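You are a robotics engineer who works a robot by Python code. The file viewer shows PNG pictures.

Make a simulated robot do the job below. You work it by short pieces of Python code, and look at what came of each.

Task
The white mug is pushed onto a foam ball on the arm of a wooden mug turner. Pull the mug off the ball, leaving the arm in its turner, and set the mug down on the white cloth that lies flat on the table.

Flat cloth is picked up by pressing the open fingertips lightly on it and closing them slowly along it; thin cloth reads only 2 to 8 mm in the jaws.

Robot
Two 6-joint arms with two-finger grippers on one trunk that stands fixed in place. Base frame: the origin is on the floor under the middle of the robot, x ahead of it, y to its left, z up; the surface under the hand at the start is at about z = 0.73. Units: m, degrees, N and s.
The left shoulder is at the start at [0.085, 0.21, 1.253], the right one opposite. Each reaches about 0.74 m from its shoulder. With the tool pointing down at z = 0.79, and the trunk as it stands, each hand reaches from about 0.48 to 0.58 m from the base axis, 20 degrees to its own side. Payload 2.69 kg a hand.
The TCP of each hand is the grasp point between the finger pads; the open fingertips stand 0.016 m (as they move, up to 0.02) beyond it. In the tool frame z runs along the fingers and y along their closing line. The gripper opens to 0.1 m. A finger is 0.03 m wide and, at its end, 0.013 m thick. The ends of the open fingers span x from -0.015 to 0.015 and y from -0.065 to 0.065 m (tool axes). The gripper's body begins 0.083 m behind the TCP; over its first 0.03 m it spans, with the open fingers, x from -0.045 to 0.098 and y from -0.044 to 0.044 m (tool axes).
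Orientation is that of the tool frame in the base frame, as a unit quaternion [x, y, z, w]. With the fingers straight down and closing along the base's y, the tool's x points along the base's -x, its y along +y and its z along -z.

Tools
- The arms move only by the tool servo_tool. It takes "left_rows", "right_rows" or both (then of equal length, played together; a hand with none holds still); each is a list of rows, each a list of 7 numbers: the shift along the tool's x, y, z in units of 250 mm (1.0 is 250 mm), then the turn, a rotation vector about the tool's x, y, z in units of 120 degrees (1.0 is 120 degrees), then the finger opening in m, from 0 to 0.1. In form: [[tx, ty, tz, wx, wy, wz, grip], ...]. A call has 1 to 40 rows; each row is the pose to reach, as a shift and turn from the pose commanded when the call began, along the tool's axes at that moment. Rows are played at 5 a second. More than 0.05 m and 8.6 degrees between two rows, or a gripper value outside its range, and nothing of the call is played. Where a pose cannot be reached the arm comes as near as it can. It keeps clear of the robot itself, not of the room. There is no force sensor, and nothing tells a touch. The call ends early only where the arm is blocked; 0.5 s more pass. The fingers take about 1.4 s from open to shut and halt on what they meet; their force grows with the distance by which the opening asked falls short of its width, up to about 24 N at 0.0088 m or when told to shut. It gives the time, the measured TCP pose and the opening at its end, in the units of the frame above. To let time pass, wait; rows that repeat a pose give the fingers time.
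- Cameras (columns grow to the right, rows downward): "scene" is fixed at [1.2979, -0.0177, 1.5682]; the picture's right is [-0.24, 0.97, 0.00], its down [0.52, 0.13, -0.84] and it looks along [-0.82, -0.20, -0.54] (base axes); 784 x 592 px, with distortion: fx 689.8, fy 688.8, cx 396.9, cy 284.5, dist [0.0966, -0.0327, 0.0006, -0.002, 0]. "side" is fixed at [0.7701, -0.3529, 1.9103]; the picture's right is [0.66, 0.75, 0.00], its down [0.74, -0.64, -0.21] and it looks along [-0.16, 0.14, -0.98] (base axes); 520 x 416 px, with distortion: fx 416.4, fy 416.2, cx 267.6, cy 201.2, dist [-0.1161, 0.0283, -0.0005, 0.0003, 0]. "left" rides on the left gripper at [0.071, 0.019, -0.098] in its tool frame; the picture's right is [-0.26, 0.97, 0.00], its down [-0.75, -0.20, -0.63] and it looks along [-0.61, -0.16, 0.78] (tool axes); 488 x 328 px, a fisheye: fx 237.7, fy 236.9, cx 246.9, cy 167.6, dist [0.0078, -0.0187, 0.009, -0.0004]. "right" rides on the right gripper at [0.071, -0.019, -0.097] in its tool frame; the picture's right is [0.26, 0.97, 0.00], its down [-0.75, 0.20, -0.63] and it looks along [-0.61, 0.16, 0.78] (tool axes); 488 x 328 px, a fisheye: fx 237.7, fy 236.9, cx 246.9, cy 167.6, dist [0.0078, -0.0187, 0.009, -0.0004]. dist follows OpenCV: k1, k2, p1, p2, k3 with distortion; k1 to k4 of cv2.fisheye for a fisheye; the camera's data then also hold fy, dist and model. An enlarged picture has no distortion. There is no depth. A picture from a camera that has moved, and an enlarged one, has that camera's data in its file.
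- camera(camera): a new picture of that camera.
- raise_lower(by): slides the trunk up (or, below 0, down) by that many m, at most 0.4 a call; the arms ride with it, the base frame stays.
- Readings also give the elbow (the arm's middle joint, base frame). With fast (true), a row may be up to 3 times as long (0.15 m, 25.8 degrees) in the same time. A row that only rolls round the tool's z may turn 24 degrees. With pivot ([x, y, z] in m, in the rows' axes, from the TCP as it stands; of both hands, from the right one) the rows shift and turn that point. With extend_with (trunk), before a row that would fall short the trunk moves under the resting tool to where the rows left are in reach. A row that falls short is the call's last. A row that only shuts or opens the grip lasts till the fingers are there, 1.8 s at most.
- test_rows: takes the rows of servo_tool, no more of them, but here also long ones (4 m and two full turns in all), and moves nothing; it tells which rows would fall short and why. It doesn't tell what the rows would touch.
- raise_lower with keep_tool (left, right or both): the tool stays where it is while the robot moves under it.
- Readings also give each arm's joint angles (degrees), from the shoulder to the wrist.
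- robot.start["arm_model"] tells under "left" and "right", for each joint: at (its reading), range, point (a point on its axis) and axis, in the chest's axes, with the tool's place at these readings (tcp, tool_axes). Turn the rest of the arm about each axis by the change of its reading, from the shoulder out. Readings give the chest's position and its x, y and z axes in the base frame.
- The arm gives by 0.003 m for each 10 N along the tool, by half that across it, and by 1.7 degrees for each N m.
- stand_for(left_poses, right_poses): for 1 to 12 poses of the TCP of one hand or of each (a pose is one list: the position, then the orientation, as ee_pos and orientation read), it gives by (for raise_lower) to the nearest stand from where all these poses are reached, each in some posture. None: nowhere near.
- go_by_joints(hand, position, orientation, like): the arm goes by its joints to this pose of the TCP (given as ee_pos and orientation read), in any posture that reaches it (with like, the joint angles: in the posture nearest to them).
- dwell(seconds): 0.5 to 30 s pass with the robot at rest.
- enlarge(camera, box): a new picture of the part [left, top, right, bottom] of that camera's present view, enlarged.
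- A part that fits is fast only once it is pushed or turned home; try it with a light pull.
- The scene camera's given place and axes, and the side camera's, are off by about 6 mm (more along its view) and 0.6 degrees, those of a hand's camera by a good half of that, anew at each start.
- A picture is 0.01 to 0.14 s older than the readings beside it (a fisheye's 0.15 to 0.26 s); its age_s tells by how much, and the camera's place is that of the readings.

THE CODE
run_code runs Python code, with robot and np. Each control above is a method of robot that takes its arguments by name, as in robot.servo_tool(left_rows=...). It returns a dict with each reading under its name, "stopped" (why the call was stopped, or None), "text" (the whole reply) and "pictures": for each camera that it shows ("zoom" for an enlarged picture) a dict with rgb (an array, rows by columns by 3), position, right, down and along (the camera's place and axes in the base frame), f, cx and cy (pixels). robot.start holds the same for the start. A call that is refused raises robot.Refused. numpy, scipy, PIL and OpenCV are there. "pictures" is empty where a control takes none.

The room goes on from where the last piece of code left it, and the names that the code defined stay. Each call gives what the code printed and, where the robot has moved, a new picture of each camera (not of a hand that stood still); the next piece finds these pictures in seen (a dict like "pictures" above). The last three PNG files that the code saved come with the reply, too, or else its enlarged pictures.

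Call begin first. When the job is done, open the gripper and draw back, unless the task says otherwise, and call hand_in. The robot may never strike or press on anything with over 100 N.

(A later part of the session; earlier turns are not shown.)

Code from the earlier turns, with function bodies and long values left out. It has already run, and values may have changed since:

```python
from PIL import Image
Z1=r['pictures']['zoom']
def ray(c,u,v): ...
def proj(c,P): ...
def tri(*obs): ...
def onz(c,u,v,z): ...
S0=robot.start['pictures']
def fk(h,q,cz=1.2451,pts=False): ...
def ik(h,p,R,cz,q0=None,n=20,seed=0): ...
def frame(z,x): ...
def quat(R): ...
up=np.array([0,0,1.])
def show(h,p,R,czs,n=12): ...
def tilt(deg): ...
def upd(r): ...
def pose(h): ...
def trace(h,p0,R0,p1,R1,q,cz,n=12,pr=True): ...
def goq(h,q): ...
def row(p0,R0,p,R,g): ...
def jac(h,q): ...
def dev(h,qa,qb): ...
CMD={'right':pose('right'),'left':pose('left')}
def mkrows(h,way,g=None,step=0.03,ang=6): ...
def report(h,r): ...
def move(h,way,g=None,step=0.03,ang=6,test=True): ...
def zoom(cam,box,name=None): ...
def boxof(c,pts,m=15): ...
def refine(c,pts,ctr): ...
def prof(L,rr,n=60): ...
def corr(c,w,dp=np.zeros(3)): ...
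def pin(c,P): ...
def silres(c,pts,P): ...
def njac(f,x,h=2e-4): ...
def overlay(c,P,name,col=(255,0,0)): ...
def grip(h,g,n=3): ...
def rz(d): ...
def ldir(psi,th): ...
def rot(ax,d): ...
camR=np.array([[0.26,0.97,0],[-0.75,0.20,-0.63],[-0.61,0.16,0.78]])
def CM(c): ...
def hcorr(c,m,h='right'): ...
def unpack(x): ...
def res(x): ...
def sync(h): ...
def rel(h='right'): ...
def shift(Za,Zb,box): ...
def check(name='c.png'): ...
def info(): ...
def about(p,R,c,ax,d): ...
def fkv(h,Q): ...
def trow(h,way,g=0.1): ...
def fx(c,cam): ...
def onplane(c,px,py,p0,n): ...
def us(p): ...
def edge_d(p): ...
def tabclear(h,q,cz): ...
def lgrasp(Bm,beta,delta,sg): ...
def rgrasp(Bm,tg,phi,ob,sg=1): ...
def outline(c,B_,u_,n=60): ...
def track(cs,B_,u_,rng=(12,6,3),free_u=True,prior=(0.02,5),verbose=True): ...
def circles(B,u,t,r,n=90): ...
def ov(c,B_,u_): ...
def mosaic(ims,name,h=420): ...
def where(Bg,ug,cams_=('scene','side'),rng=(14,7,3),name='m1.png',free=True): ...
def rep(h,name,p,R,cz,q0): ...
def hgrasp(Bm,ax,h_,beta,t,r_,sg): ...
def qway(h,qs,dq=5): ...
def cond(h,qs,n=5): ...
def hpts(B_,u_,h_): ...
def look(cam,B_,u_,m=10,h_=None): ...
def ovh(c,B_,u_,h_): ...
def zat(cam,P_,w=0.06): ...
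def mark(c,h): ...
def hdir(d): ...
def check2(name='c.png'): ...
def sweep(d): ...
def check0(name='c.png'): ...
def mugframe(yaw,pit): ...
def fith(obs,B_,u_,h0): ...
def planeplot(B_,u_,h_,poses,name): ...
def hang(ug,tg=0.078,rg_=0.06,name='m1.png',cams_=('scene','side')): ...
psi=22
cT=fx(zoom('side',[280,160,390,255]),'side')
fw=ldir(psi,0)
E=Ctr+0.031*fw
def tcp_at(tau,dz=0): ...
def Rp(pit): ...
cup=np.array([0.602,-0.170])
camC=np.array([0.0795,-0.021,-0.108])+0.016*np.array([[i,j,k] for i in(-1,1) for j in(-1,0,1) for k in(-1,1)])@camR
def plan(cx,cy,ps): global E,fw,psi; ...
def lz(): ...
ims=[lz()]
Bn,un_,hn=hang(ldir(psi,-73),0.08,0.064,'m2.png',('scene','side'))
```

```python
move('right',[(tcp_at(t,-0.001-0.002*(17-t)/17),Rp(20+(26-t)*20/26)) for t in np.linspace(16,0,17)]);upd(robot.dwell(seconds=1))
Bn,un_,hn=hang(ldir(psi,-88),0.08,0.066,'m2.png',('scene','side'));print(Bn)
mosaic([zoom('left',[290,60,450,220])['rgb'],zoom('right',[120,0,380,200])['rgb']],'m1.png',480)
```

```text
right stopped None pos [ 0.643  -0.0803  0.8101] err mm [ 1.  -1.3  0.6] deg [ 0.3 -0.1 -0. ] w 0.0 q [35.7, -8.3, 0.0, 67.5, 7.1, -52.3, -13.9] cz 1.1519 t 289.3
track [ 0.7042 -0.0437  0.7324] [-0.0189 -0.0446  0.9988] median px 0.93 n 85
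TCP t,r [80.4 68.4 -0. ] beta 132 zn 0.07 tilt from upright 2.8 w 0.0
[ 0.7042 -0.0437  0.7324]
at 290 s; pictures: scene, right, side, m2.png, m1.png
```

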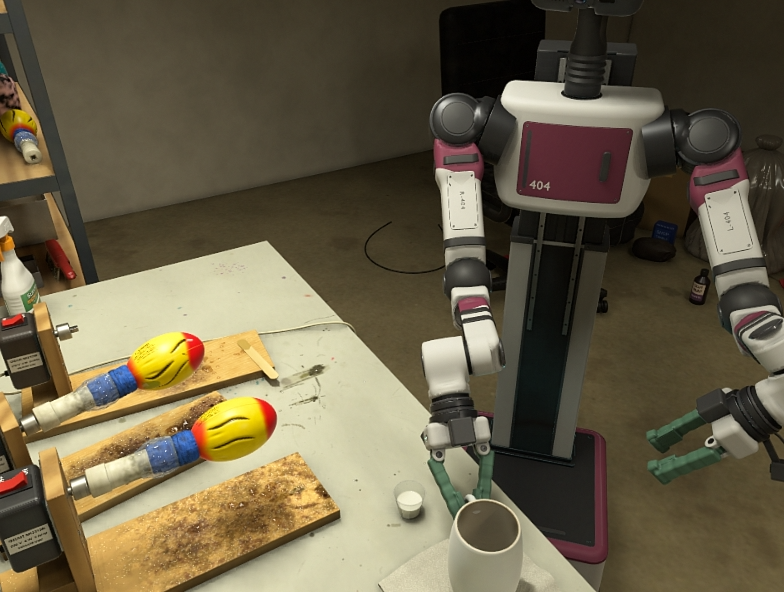

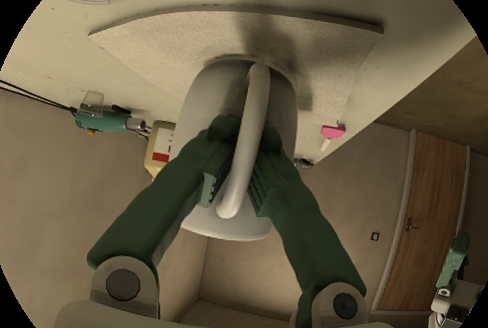

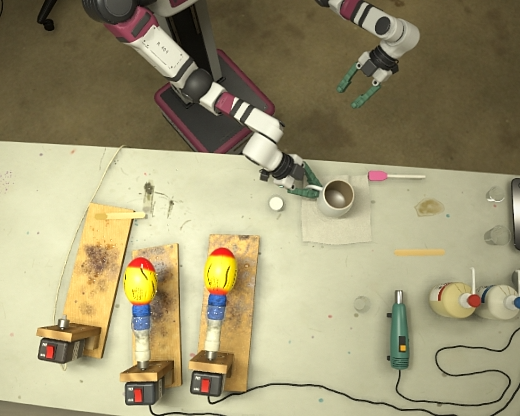

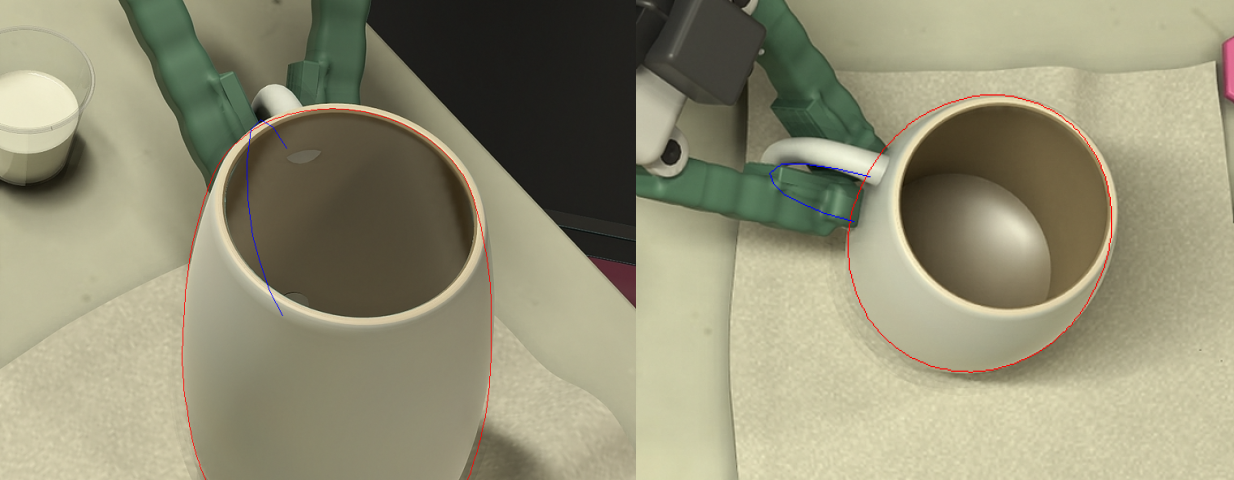

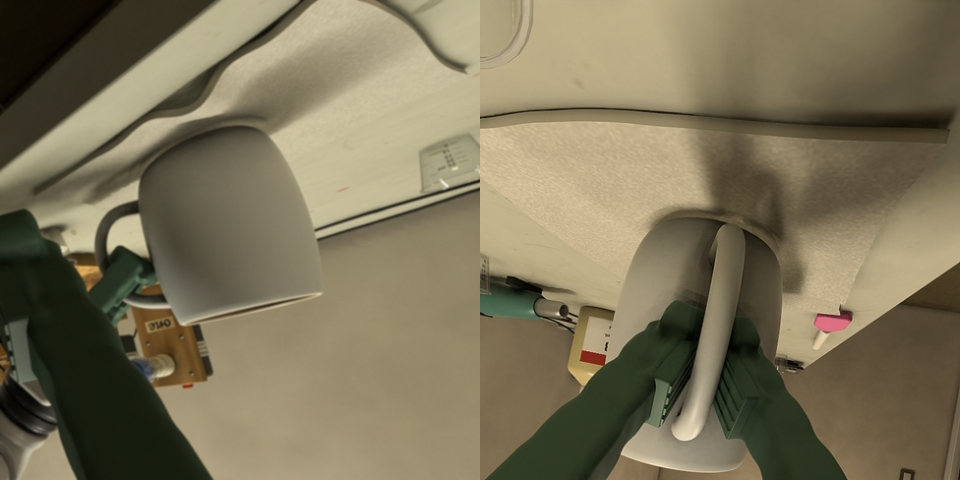

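```python
cN=zoom('side',[280,160,390,255]);mosaic([cT['rgb'],cN['rgb']],'m1.png',560)
zoom('left',[280,40,488,190],'m2.png');zoom('scene',[360,490,600,592],'m3.png')
for nm,c in (('before',cT),): print(nm,[np.round(onz(c,*q,0.732),3) for q in ((111,58),(401,63),(408,358),(106,350))])
```

```text
before [array([ 0.577, -0.051,  0.732]), array([0.709, 0.095, 0.732]), array([ 0.857, -0.041,  0.732]), array([ 0.722, -0.187,  0.732])]
at 290 s; pictures: m1.png, m2.png, m3.png
```

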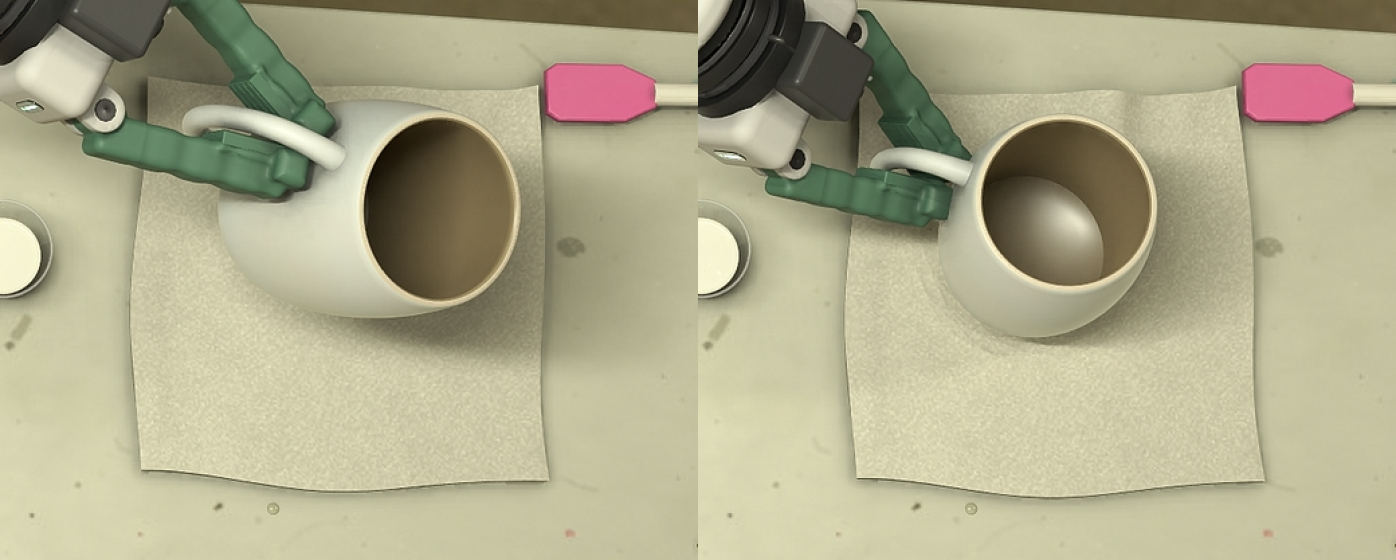

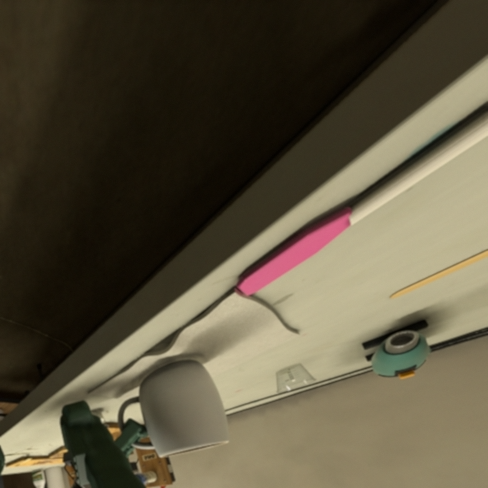

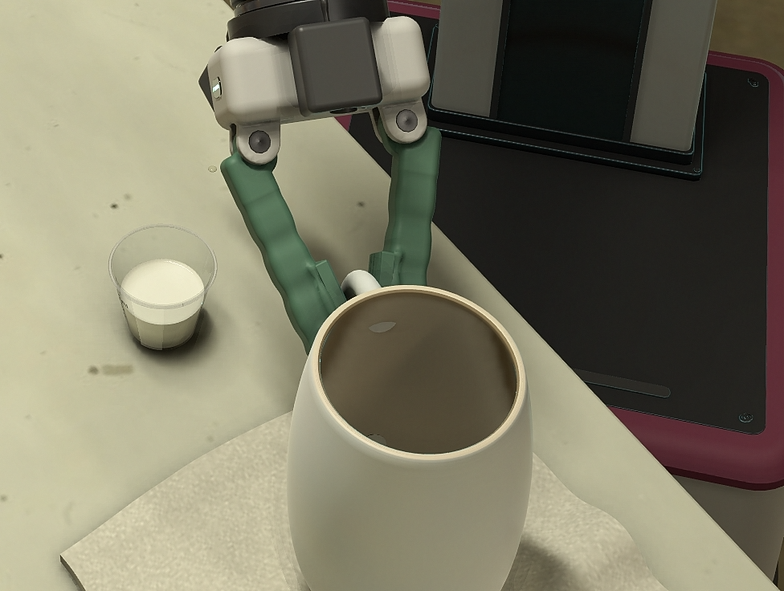

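```python
pc,Rc=CMD['right'];dback=-ldir(35,0)
r=move('right',[(pc+0.011*dback+0.001*up,Rc)],step=0.001);upd(robot.dwell(seconds=1))
Bn,un_,hn=hang(ldir(psi,-89),0.08,0.068,'m2.png',('scene','side'));print(Bn)
cN2=zoom('side',[280,160,390,255]);mosaic([cN['rgb'],cN2['rgb']],'m1.png',500);zoom('left',[290,60,450,220],'m3.png')
```

```text
right stopped None pos [ 0.6329 -0.0851  0.8104] err mm [-0.1  0.3 -0.1] deg [ 0.3 -0.1 -0. ] w 0.0 q [33.5, -8.3, 0.0, 71.4, 7.2, -54.3, -14.6] cz 1.1519 t 292.9
track [ 0.697  -0.0483  0.7337] [-0.0029 -0.0369  0.9993] median px 0.59 n 83
TCP t,r [78.2 72.3 -0. ] beta 131 zn 0.06 tilt from upright 2.1 w 0.0
[ 0.697  -0.0483  0.7337]
at 294 s; pictures: scene, right, side, m2.png, m1.png, m3.png
```

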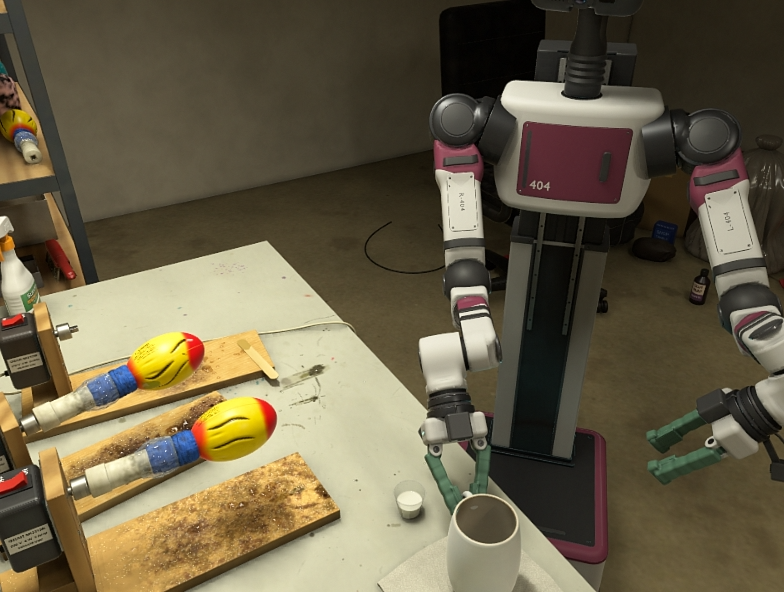

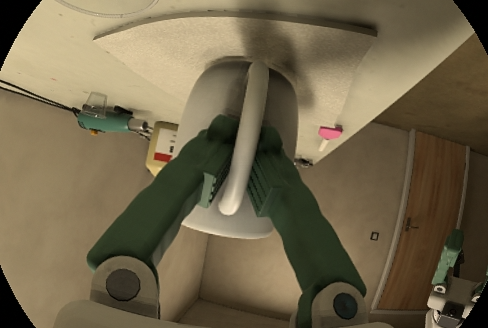

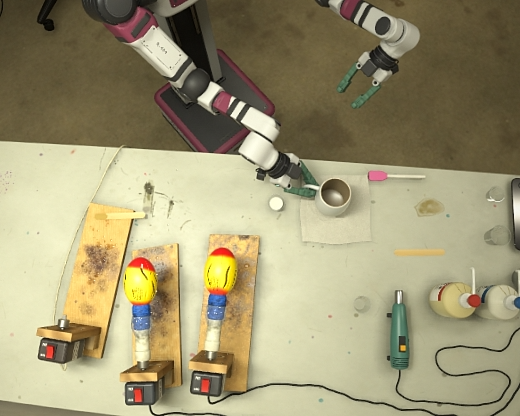

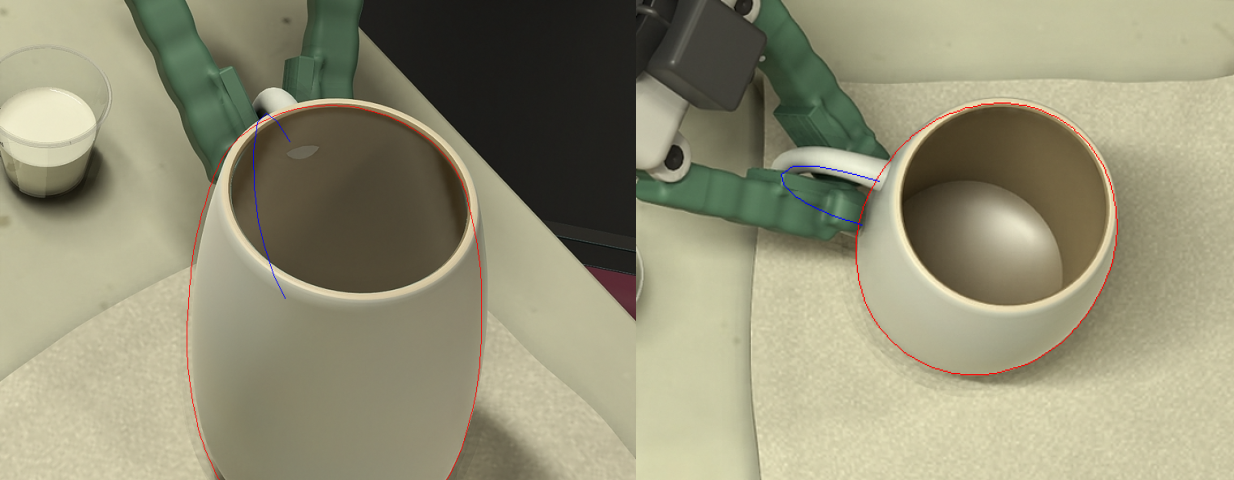

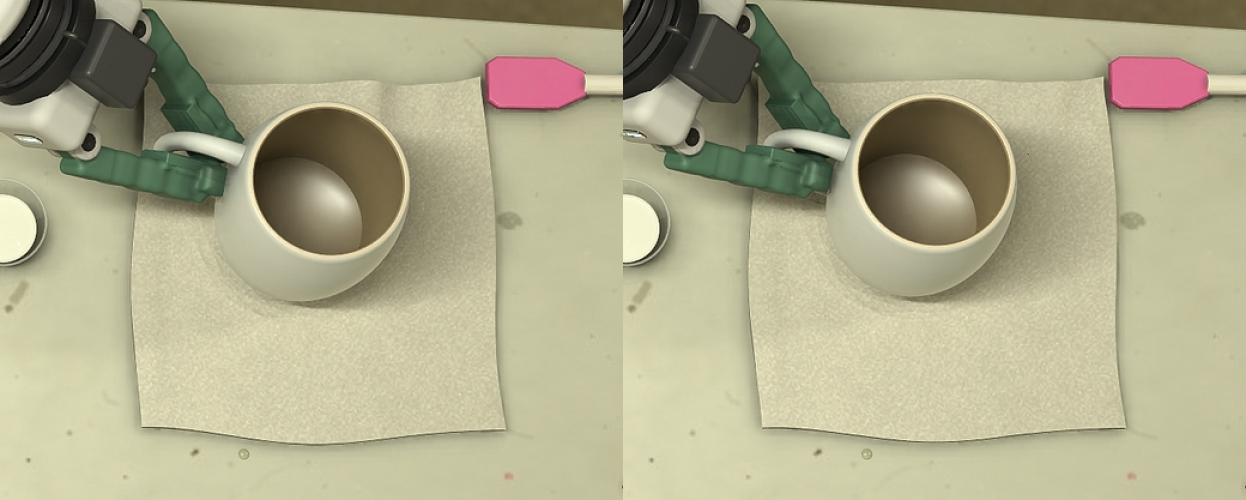

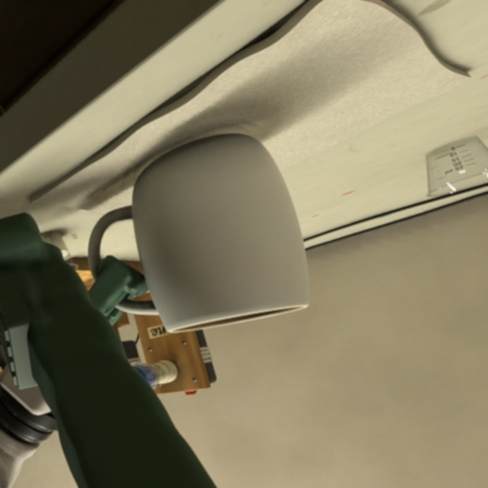

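```python
for g in (0.006,0.014,0.03,0.05): grip('right',g,n=2)
sync('right');pc,Rc=CMD['right']
r=move('right',[(pc-0.045*Rc[:,2]+0.005*up,Rc),(pc-0.06*Rc[:,2]+np.array([0,-0.04,0.10]),Rc)],step=0.006)
if r:
    grip('right',0.1);sync('right');pc,Rc=CMD['right']
    move('right',[(pc+np.array([-0.04,-0.06,0.06]),Rc)],step=0.015)
```

```text
right stopped None pos [ 0.6329 -0.0871  0.8104] err mm [-0.1 -1.7 -0.1] deg [ 0.2 -0.1  0.1] w 0.0066 q [33.4, -8.3, 0.0, 71.7, 7.3, -54.5, -14.7] cz 1.1519 t 295.0
right stopped None pos [ 0.6332 -0.087   0.8103] err mm [ 0.2 -1.6 -0.2] deg [ 0.2 -0.1  0.1] w 0.0146 q [33.4, -8.3, 0.0, 71.6, 7.3, -54.4, -14.7] cz 1.1519 t 296.0
right stopped None pos [ 0.6334 -0.0869  0.8101] err mm [ 0.4 -1.5 -0.4] deg [ 0.2 -0.1  0.1] w 0.0304 q [33.5, -8.2, 0.0, 71.5, 7.3, -54.3, -14.7] cz 1.1519 t 297.0
right stopped None pos [ 0.6332 -0.0865  0.8101] err mm [ 0.2 -1.1 -0.4] deg [ 0.2 -0.1  0.1] w 0.0507 q [33.5, -8.2, 0.0, 71.4, 7.3, -54.3, -14.7] cz 1.1519 t 298.2
right stopped None pos [ 0.5912 -0.1466  0.9499] err mm [-0.3 -0.5  1.4] deg [0. 0. 0.] w 0.0507 q [34.0, 0.7, 0.0, 106.7, 14.4, -89.4, -7.7] cz 1.1519 t 304.4
right stopped None pos [ 0.5908 -0.1465  0.9494] err mm [-0.7 -0.4  0.9] deg [0. 0. 0.] w 0.1001 q [33.9, 0.7, 0.0, 106.8, 14.4, -89.4, -7.7] cz 1.1519 t 306.0
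right stopped None pos [ 0.5508 -0.2055  1.0089] err mm [ 0.   1.  -0.5] deg [0. 0. 0.] w 0.1001 q [33.5, 18.9, 0.0, 122.9, 32.2, -100.7, 5.4] cz 1.1519 t 308.0
at 308 s; pictures: scene, right, side
```

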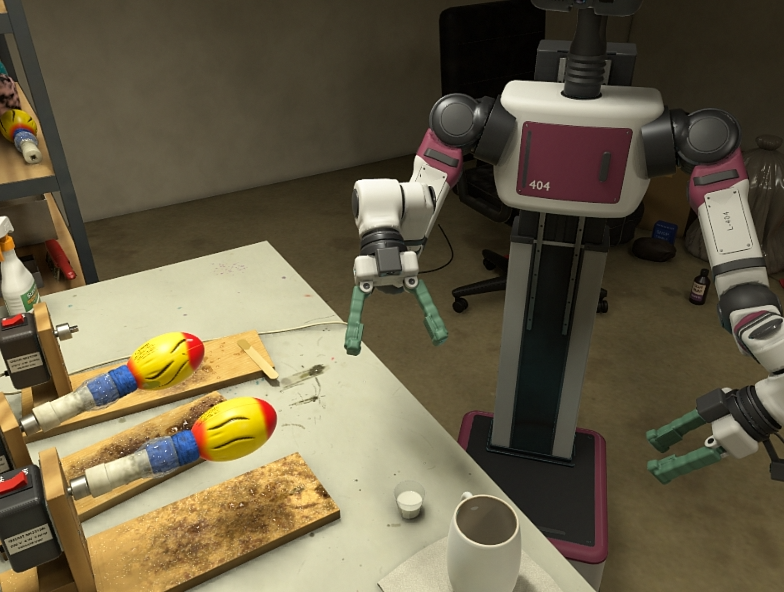

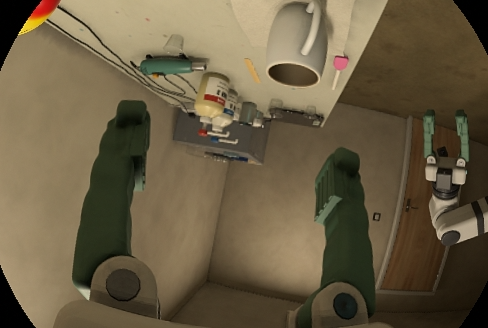

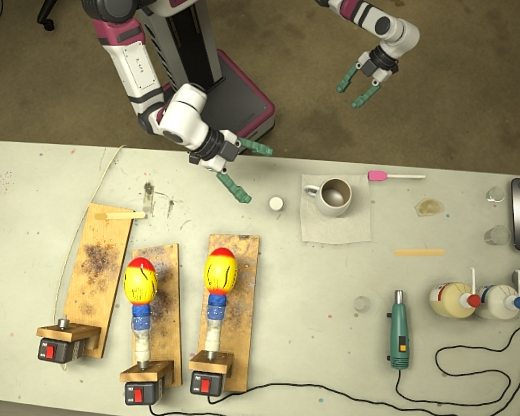

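```python
grip('left',0.1);r=upd(robot.raise_lower(by=0.10));sync('left');sync('right');upd(robot.dwell(seconds=3))
Z=check0(None);Zs=zoom('side',[100,200,330,416])
N=robot.camera(camera='side')['pictures']['side']['rgb']
bl=(0.5*N.astype(float)+0.5*S0['side']['rgb']).astype(np.uint8);Image.fromarray(bl[130:]).resize((1300,715)).save('m1.png')
mosaic([Z1['rgb'],Z['rgb']],'m2.png',500)
mosaic([zoom('side',[255,155,400,260])['rgb'],zoom('right',[220,0,380,110])['rgb']],'m3.png',500)
```

```text
left stopped None pos [0.5165 0.1725 0.857 ] err mm [-0.3 -0.6 -0.1] deg [-0.1 -0.1  0. ] w 0.0999 q [37.2, 21.2, 0.0, 81.2, 66.7, -105.9, -66.8] cz 1.1519 t 309.5
  px shift from start (0.65mm each): motor (-4, 2, 0.93) board front (-3, -1, 0.75) pipe (-4, 1, 0.98) ball2 (0, 0, 1.0)
at 314 s; pictures: scene, right, left, side, m1.png, m2.png, m3.png
```

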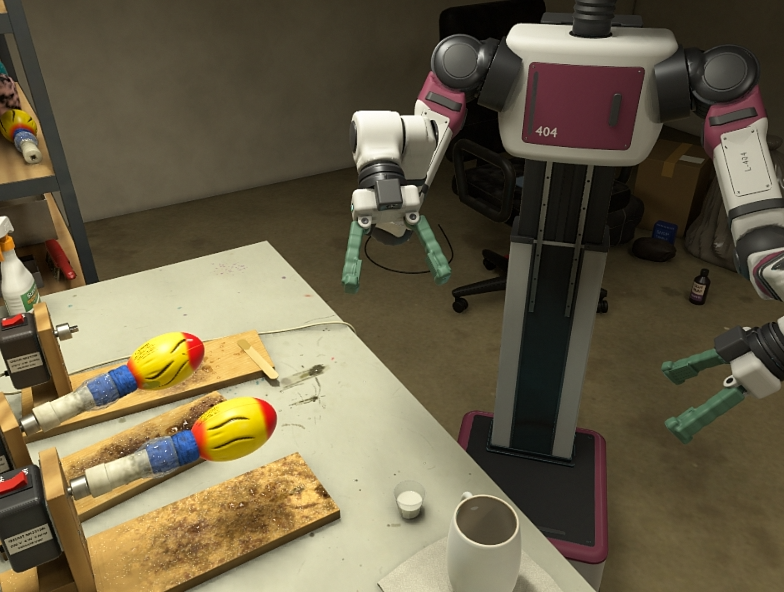

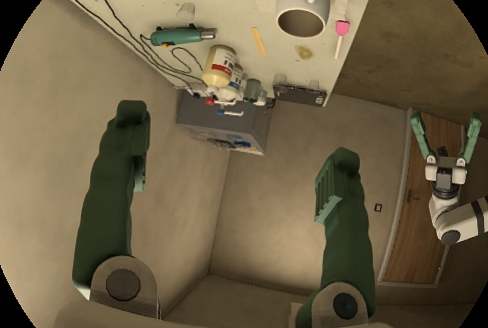

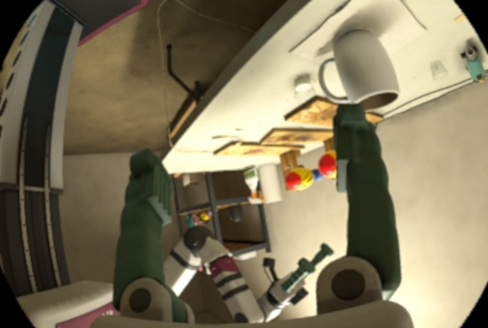

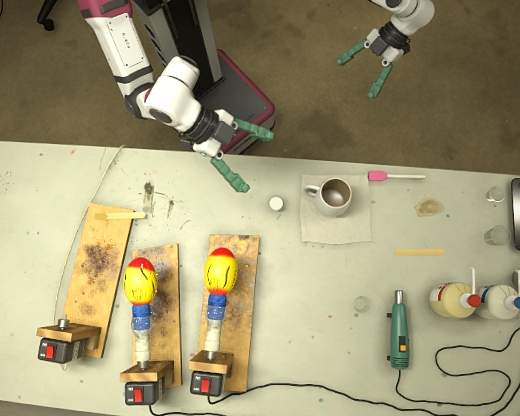

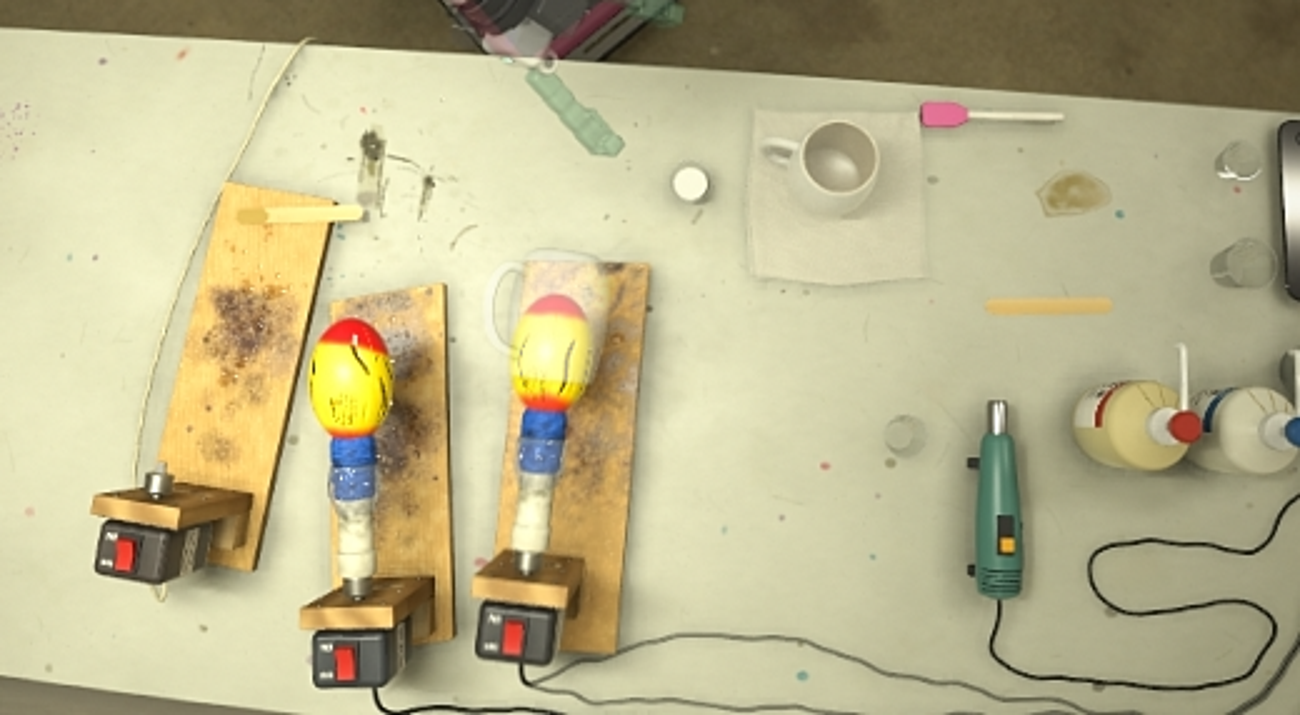

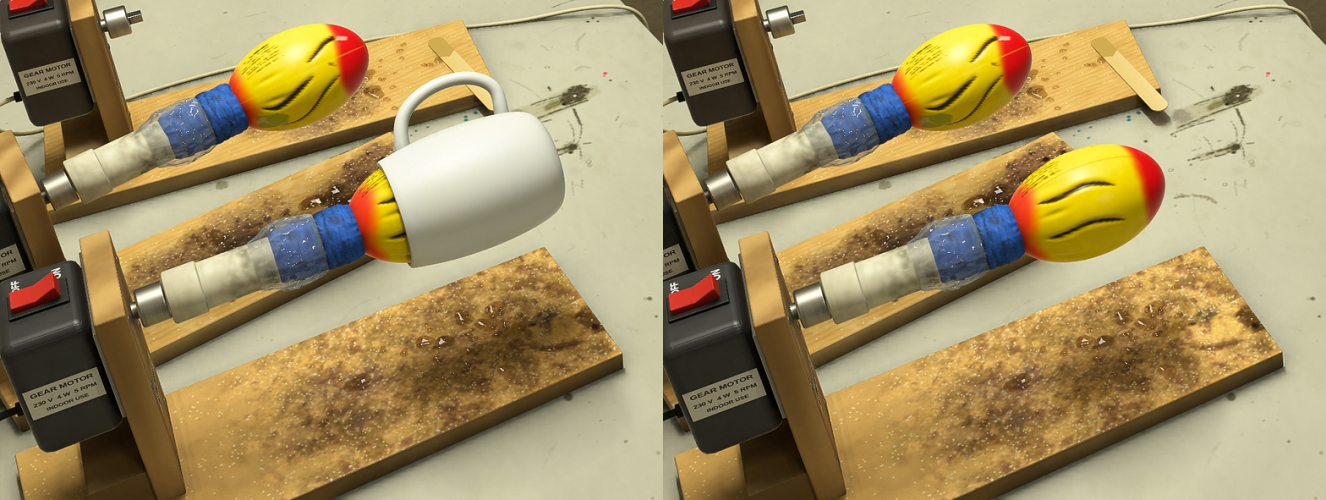

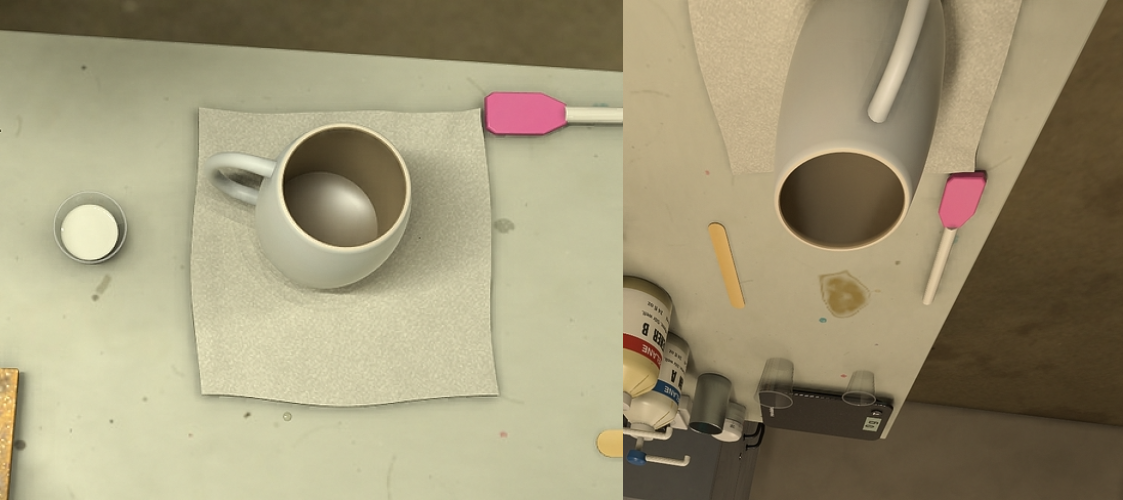

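Request:
hand_in()

```text
Handed in.
```

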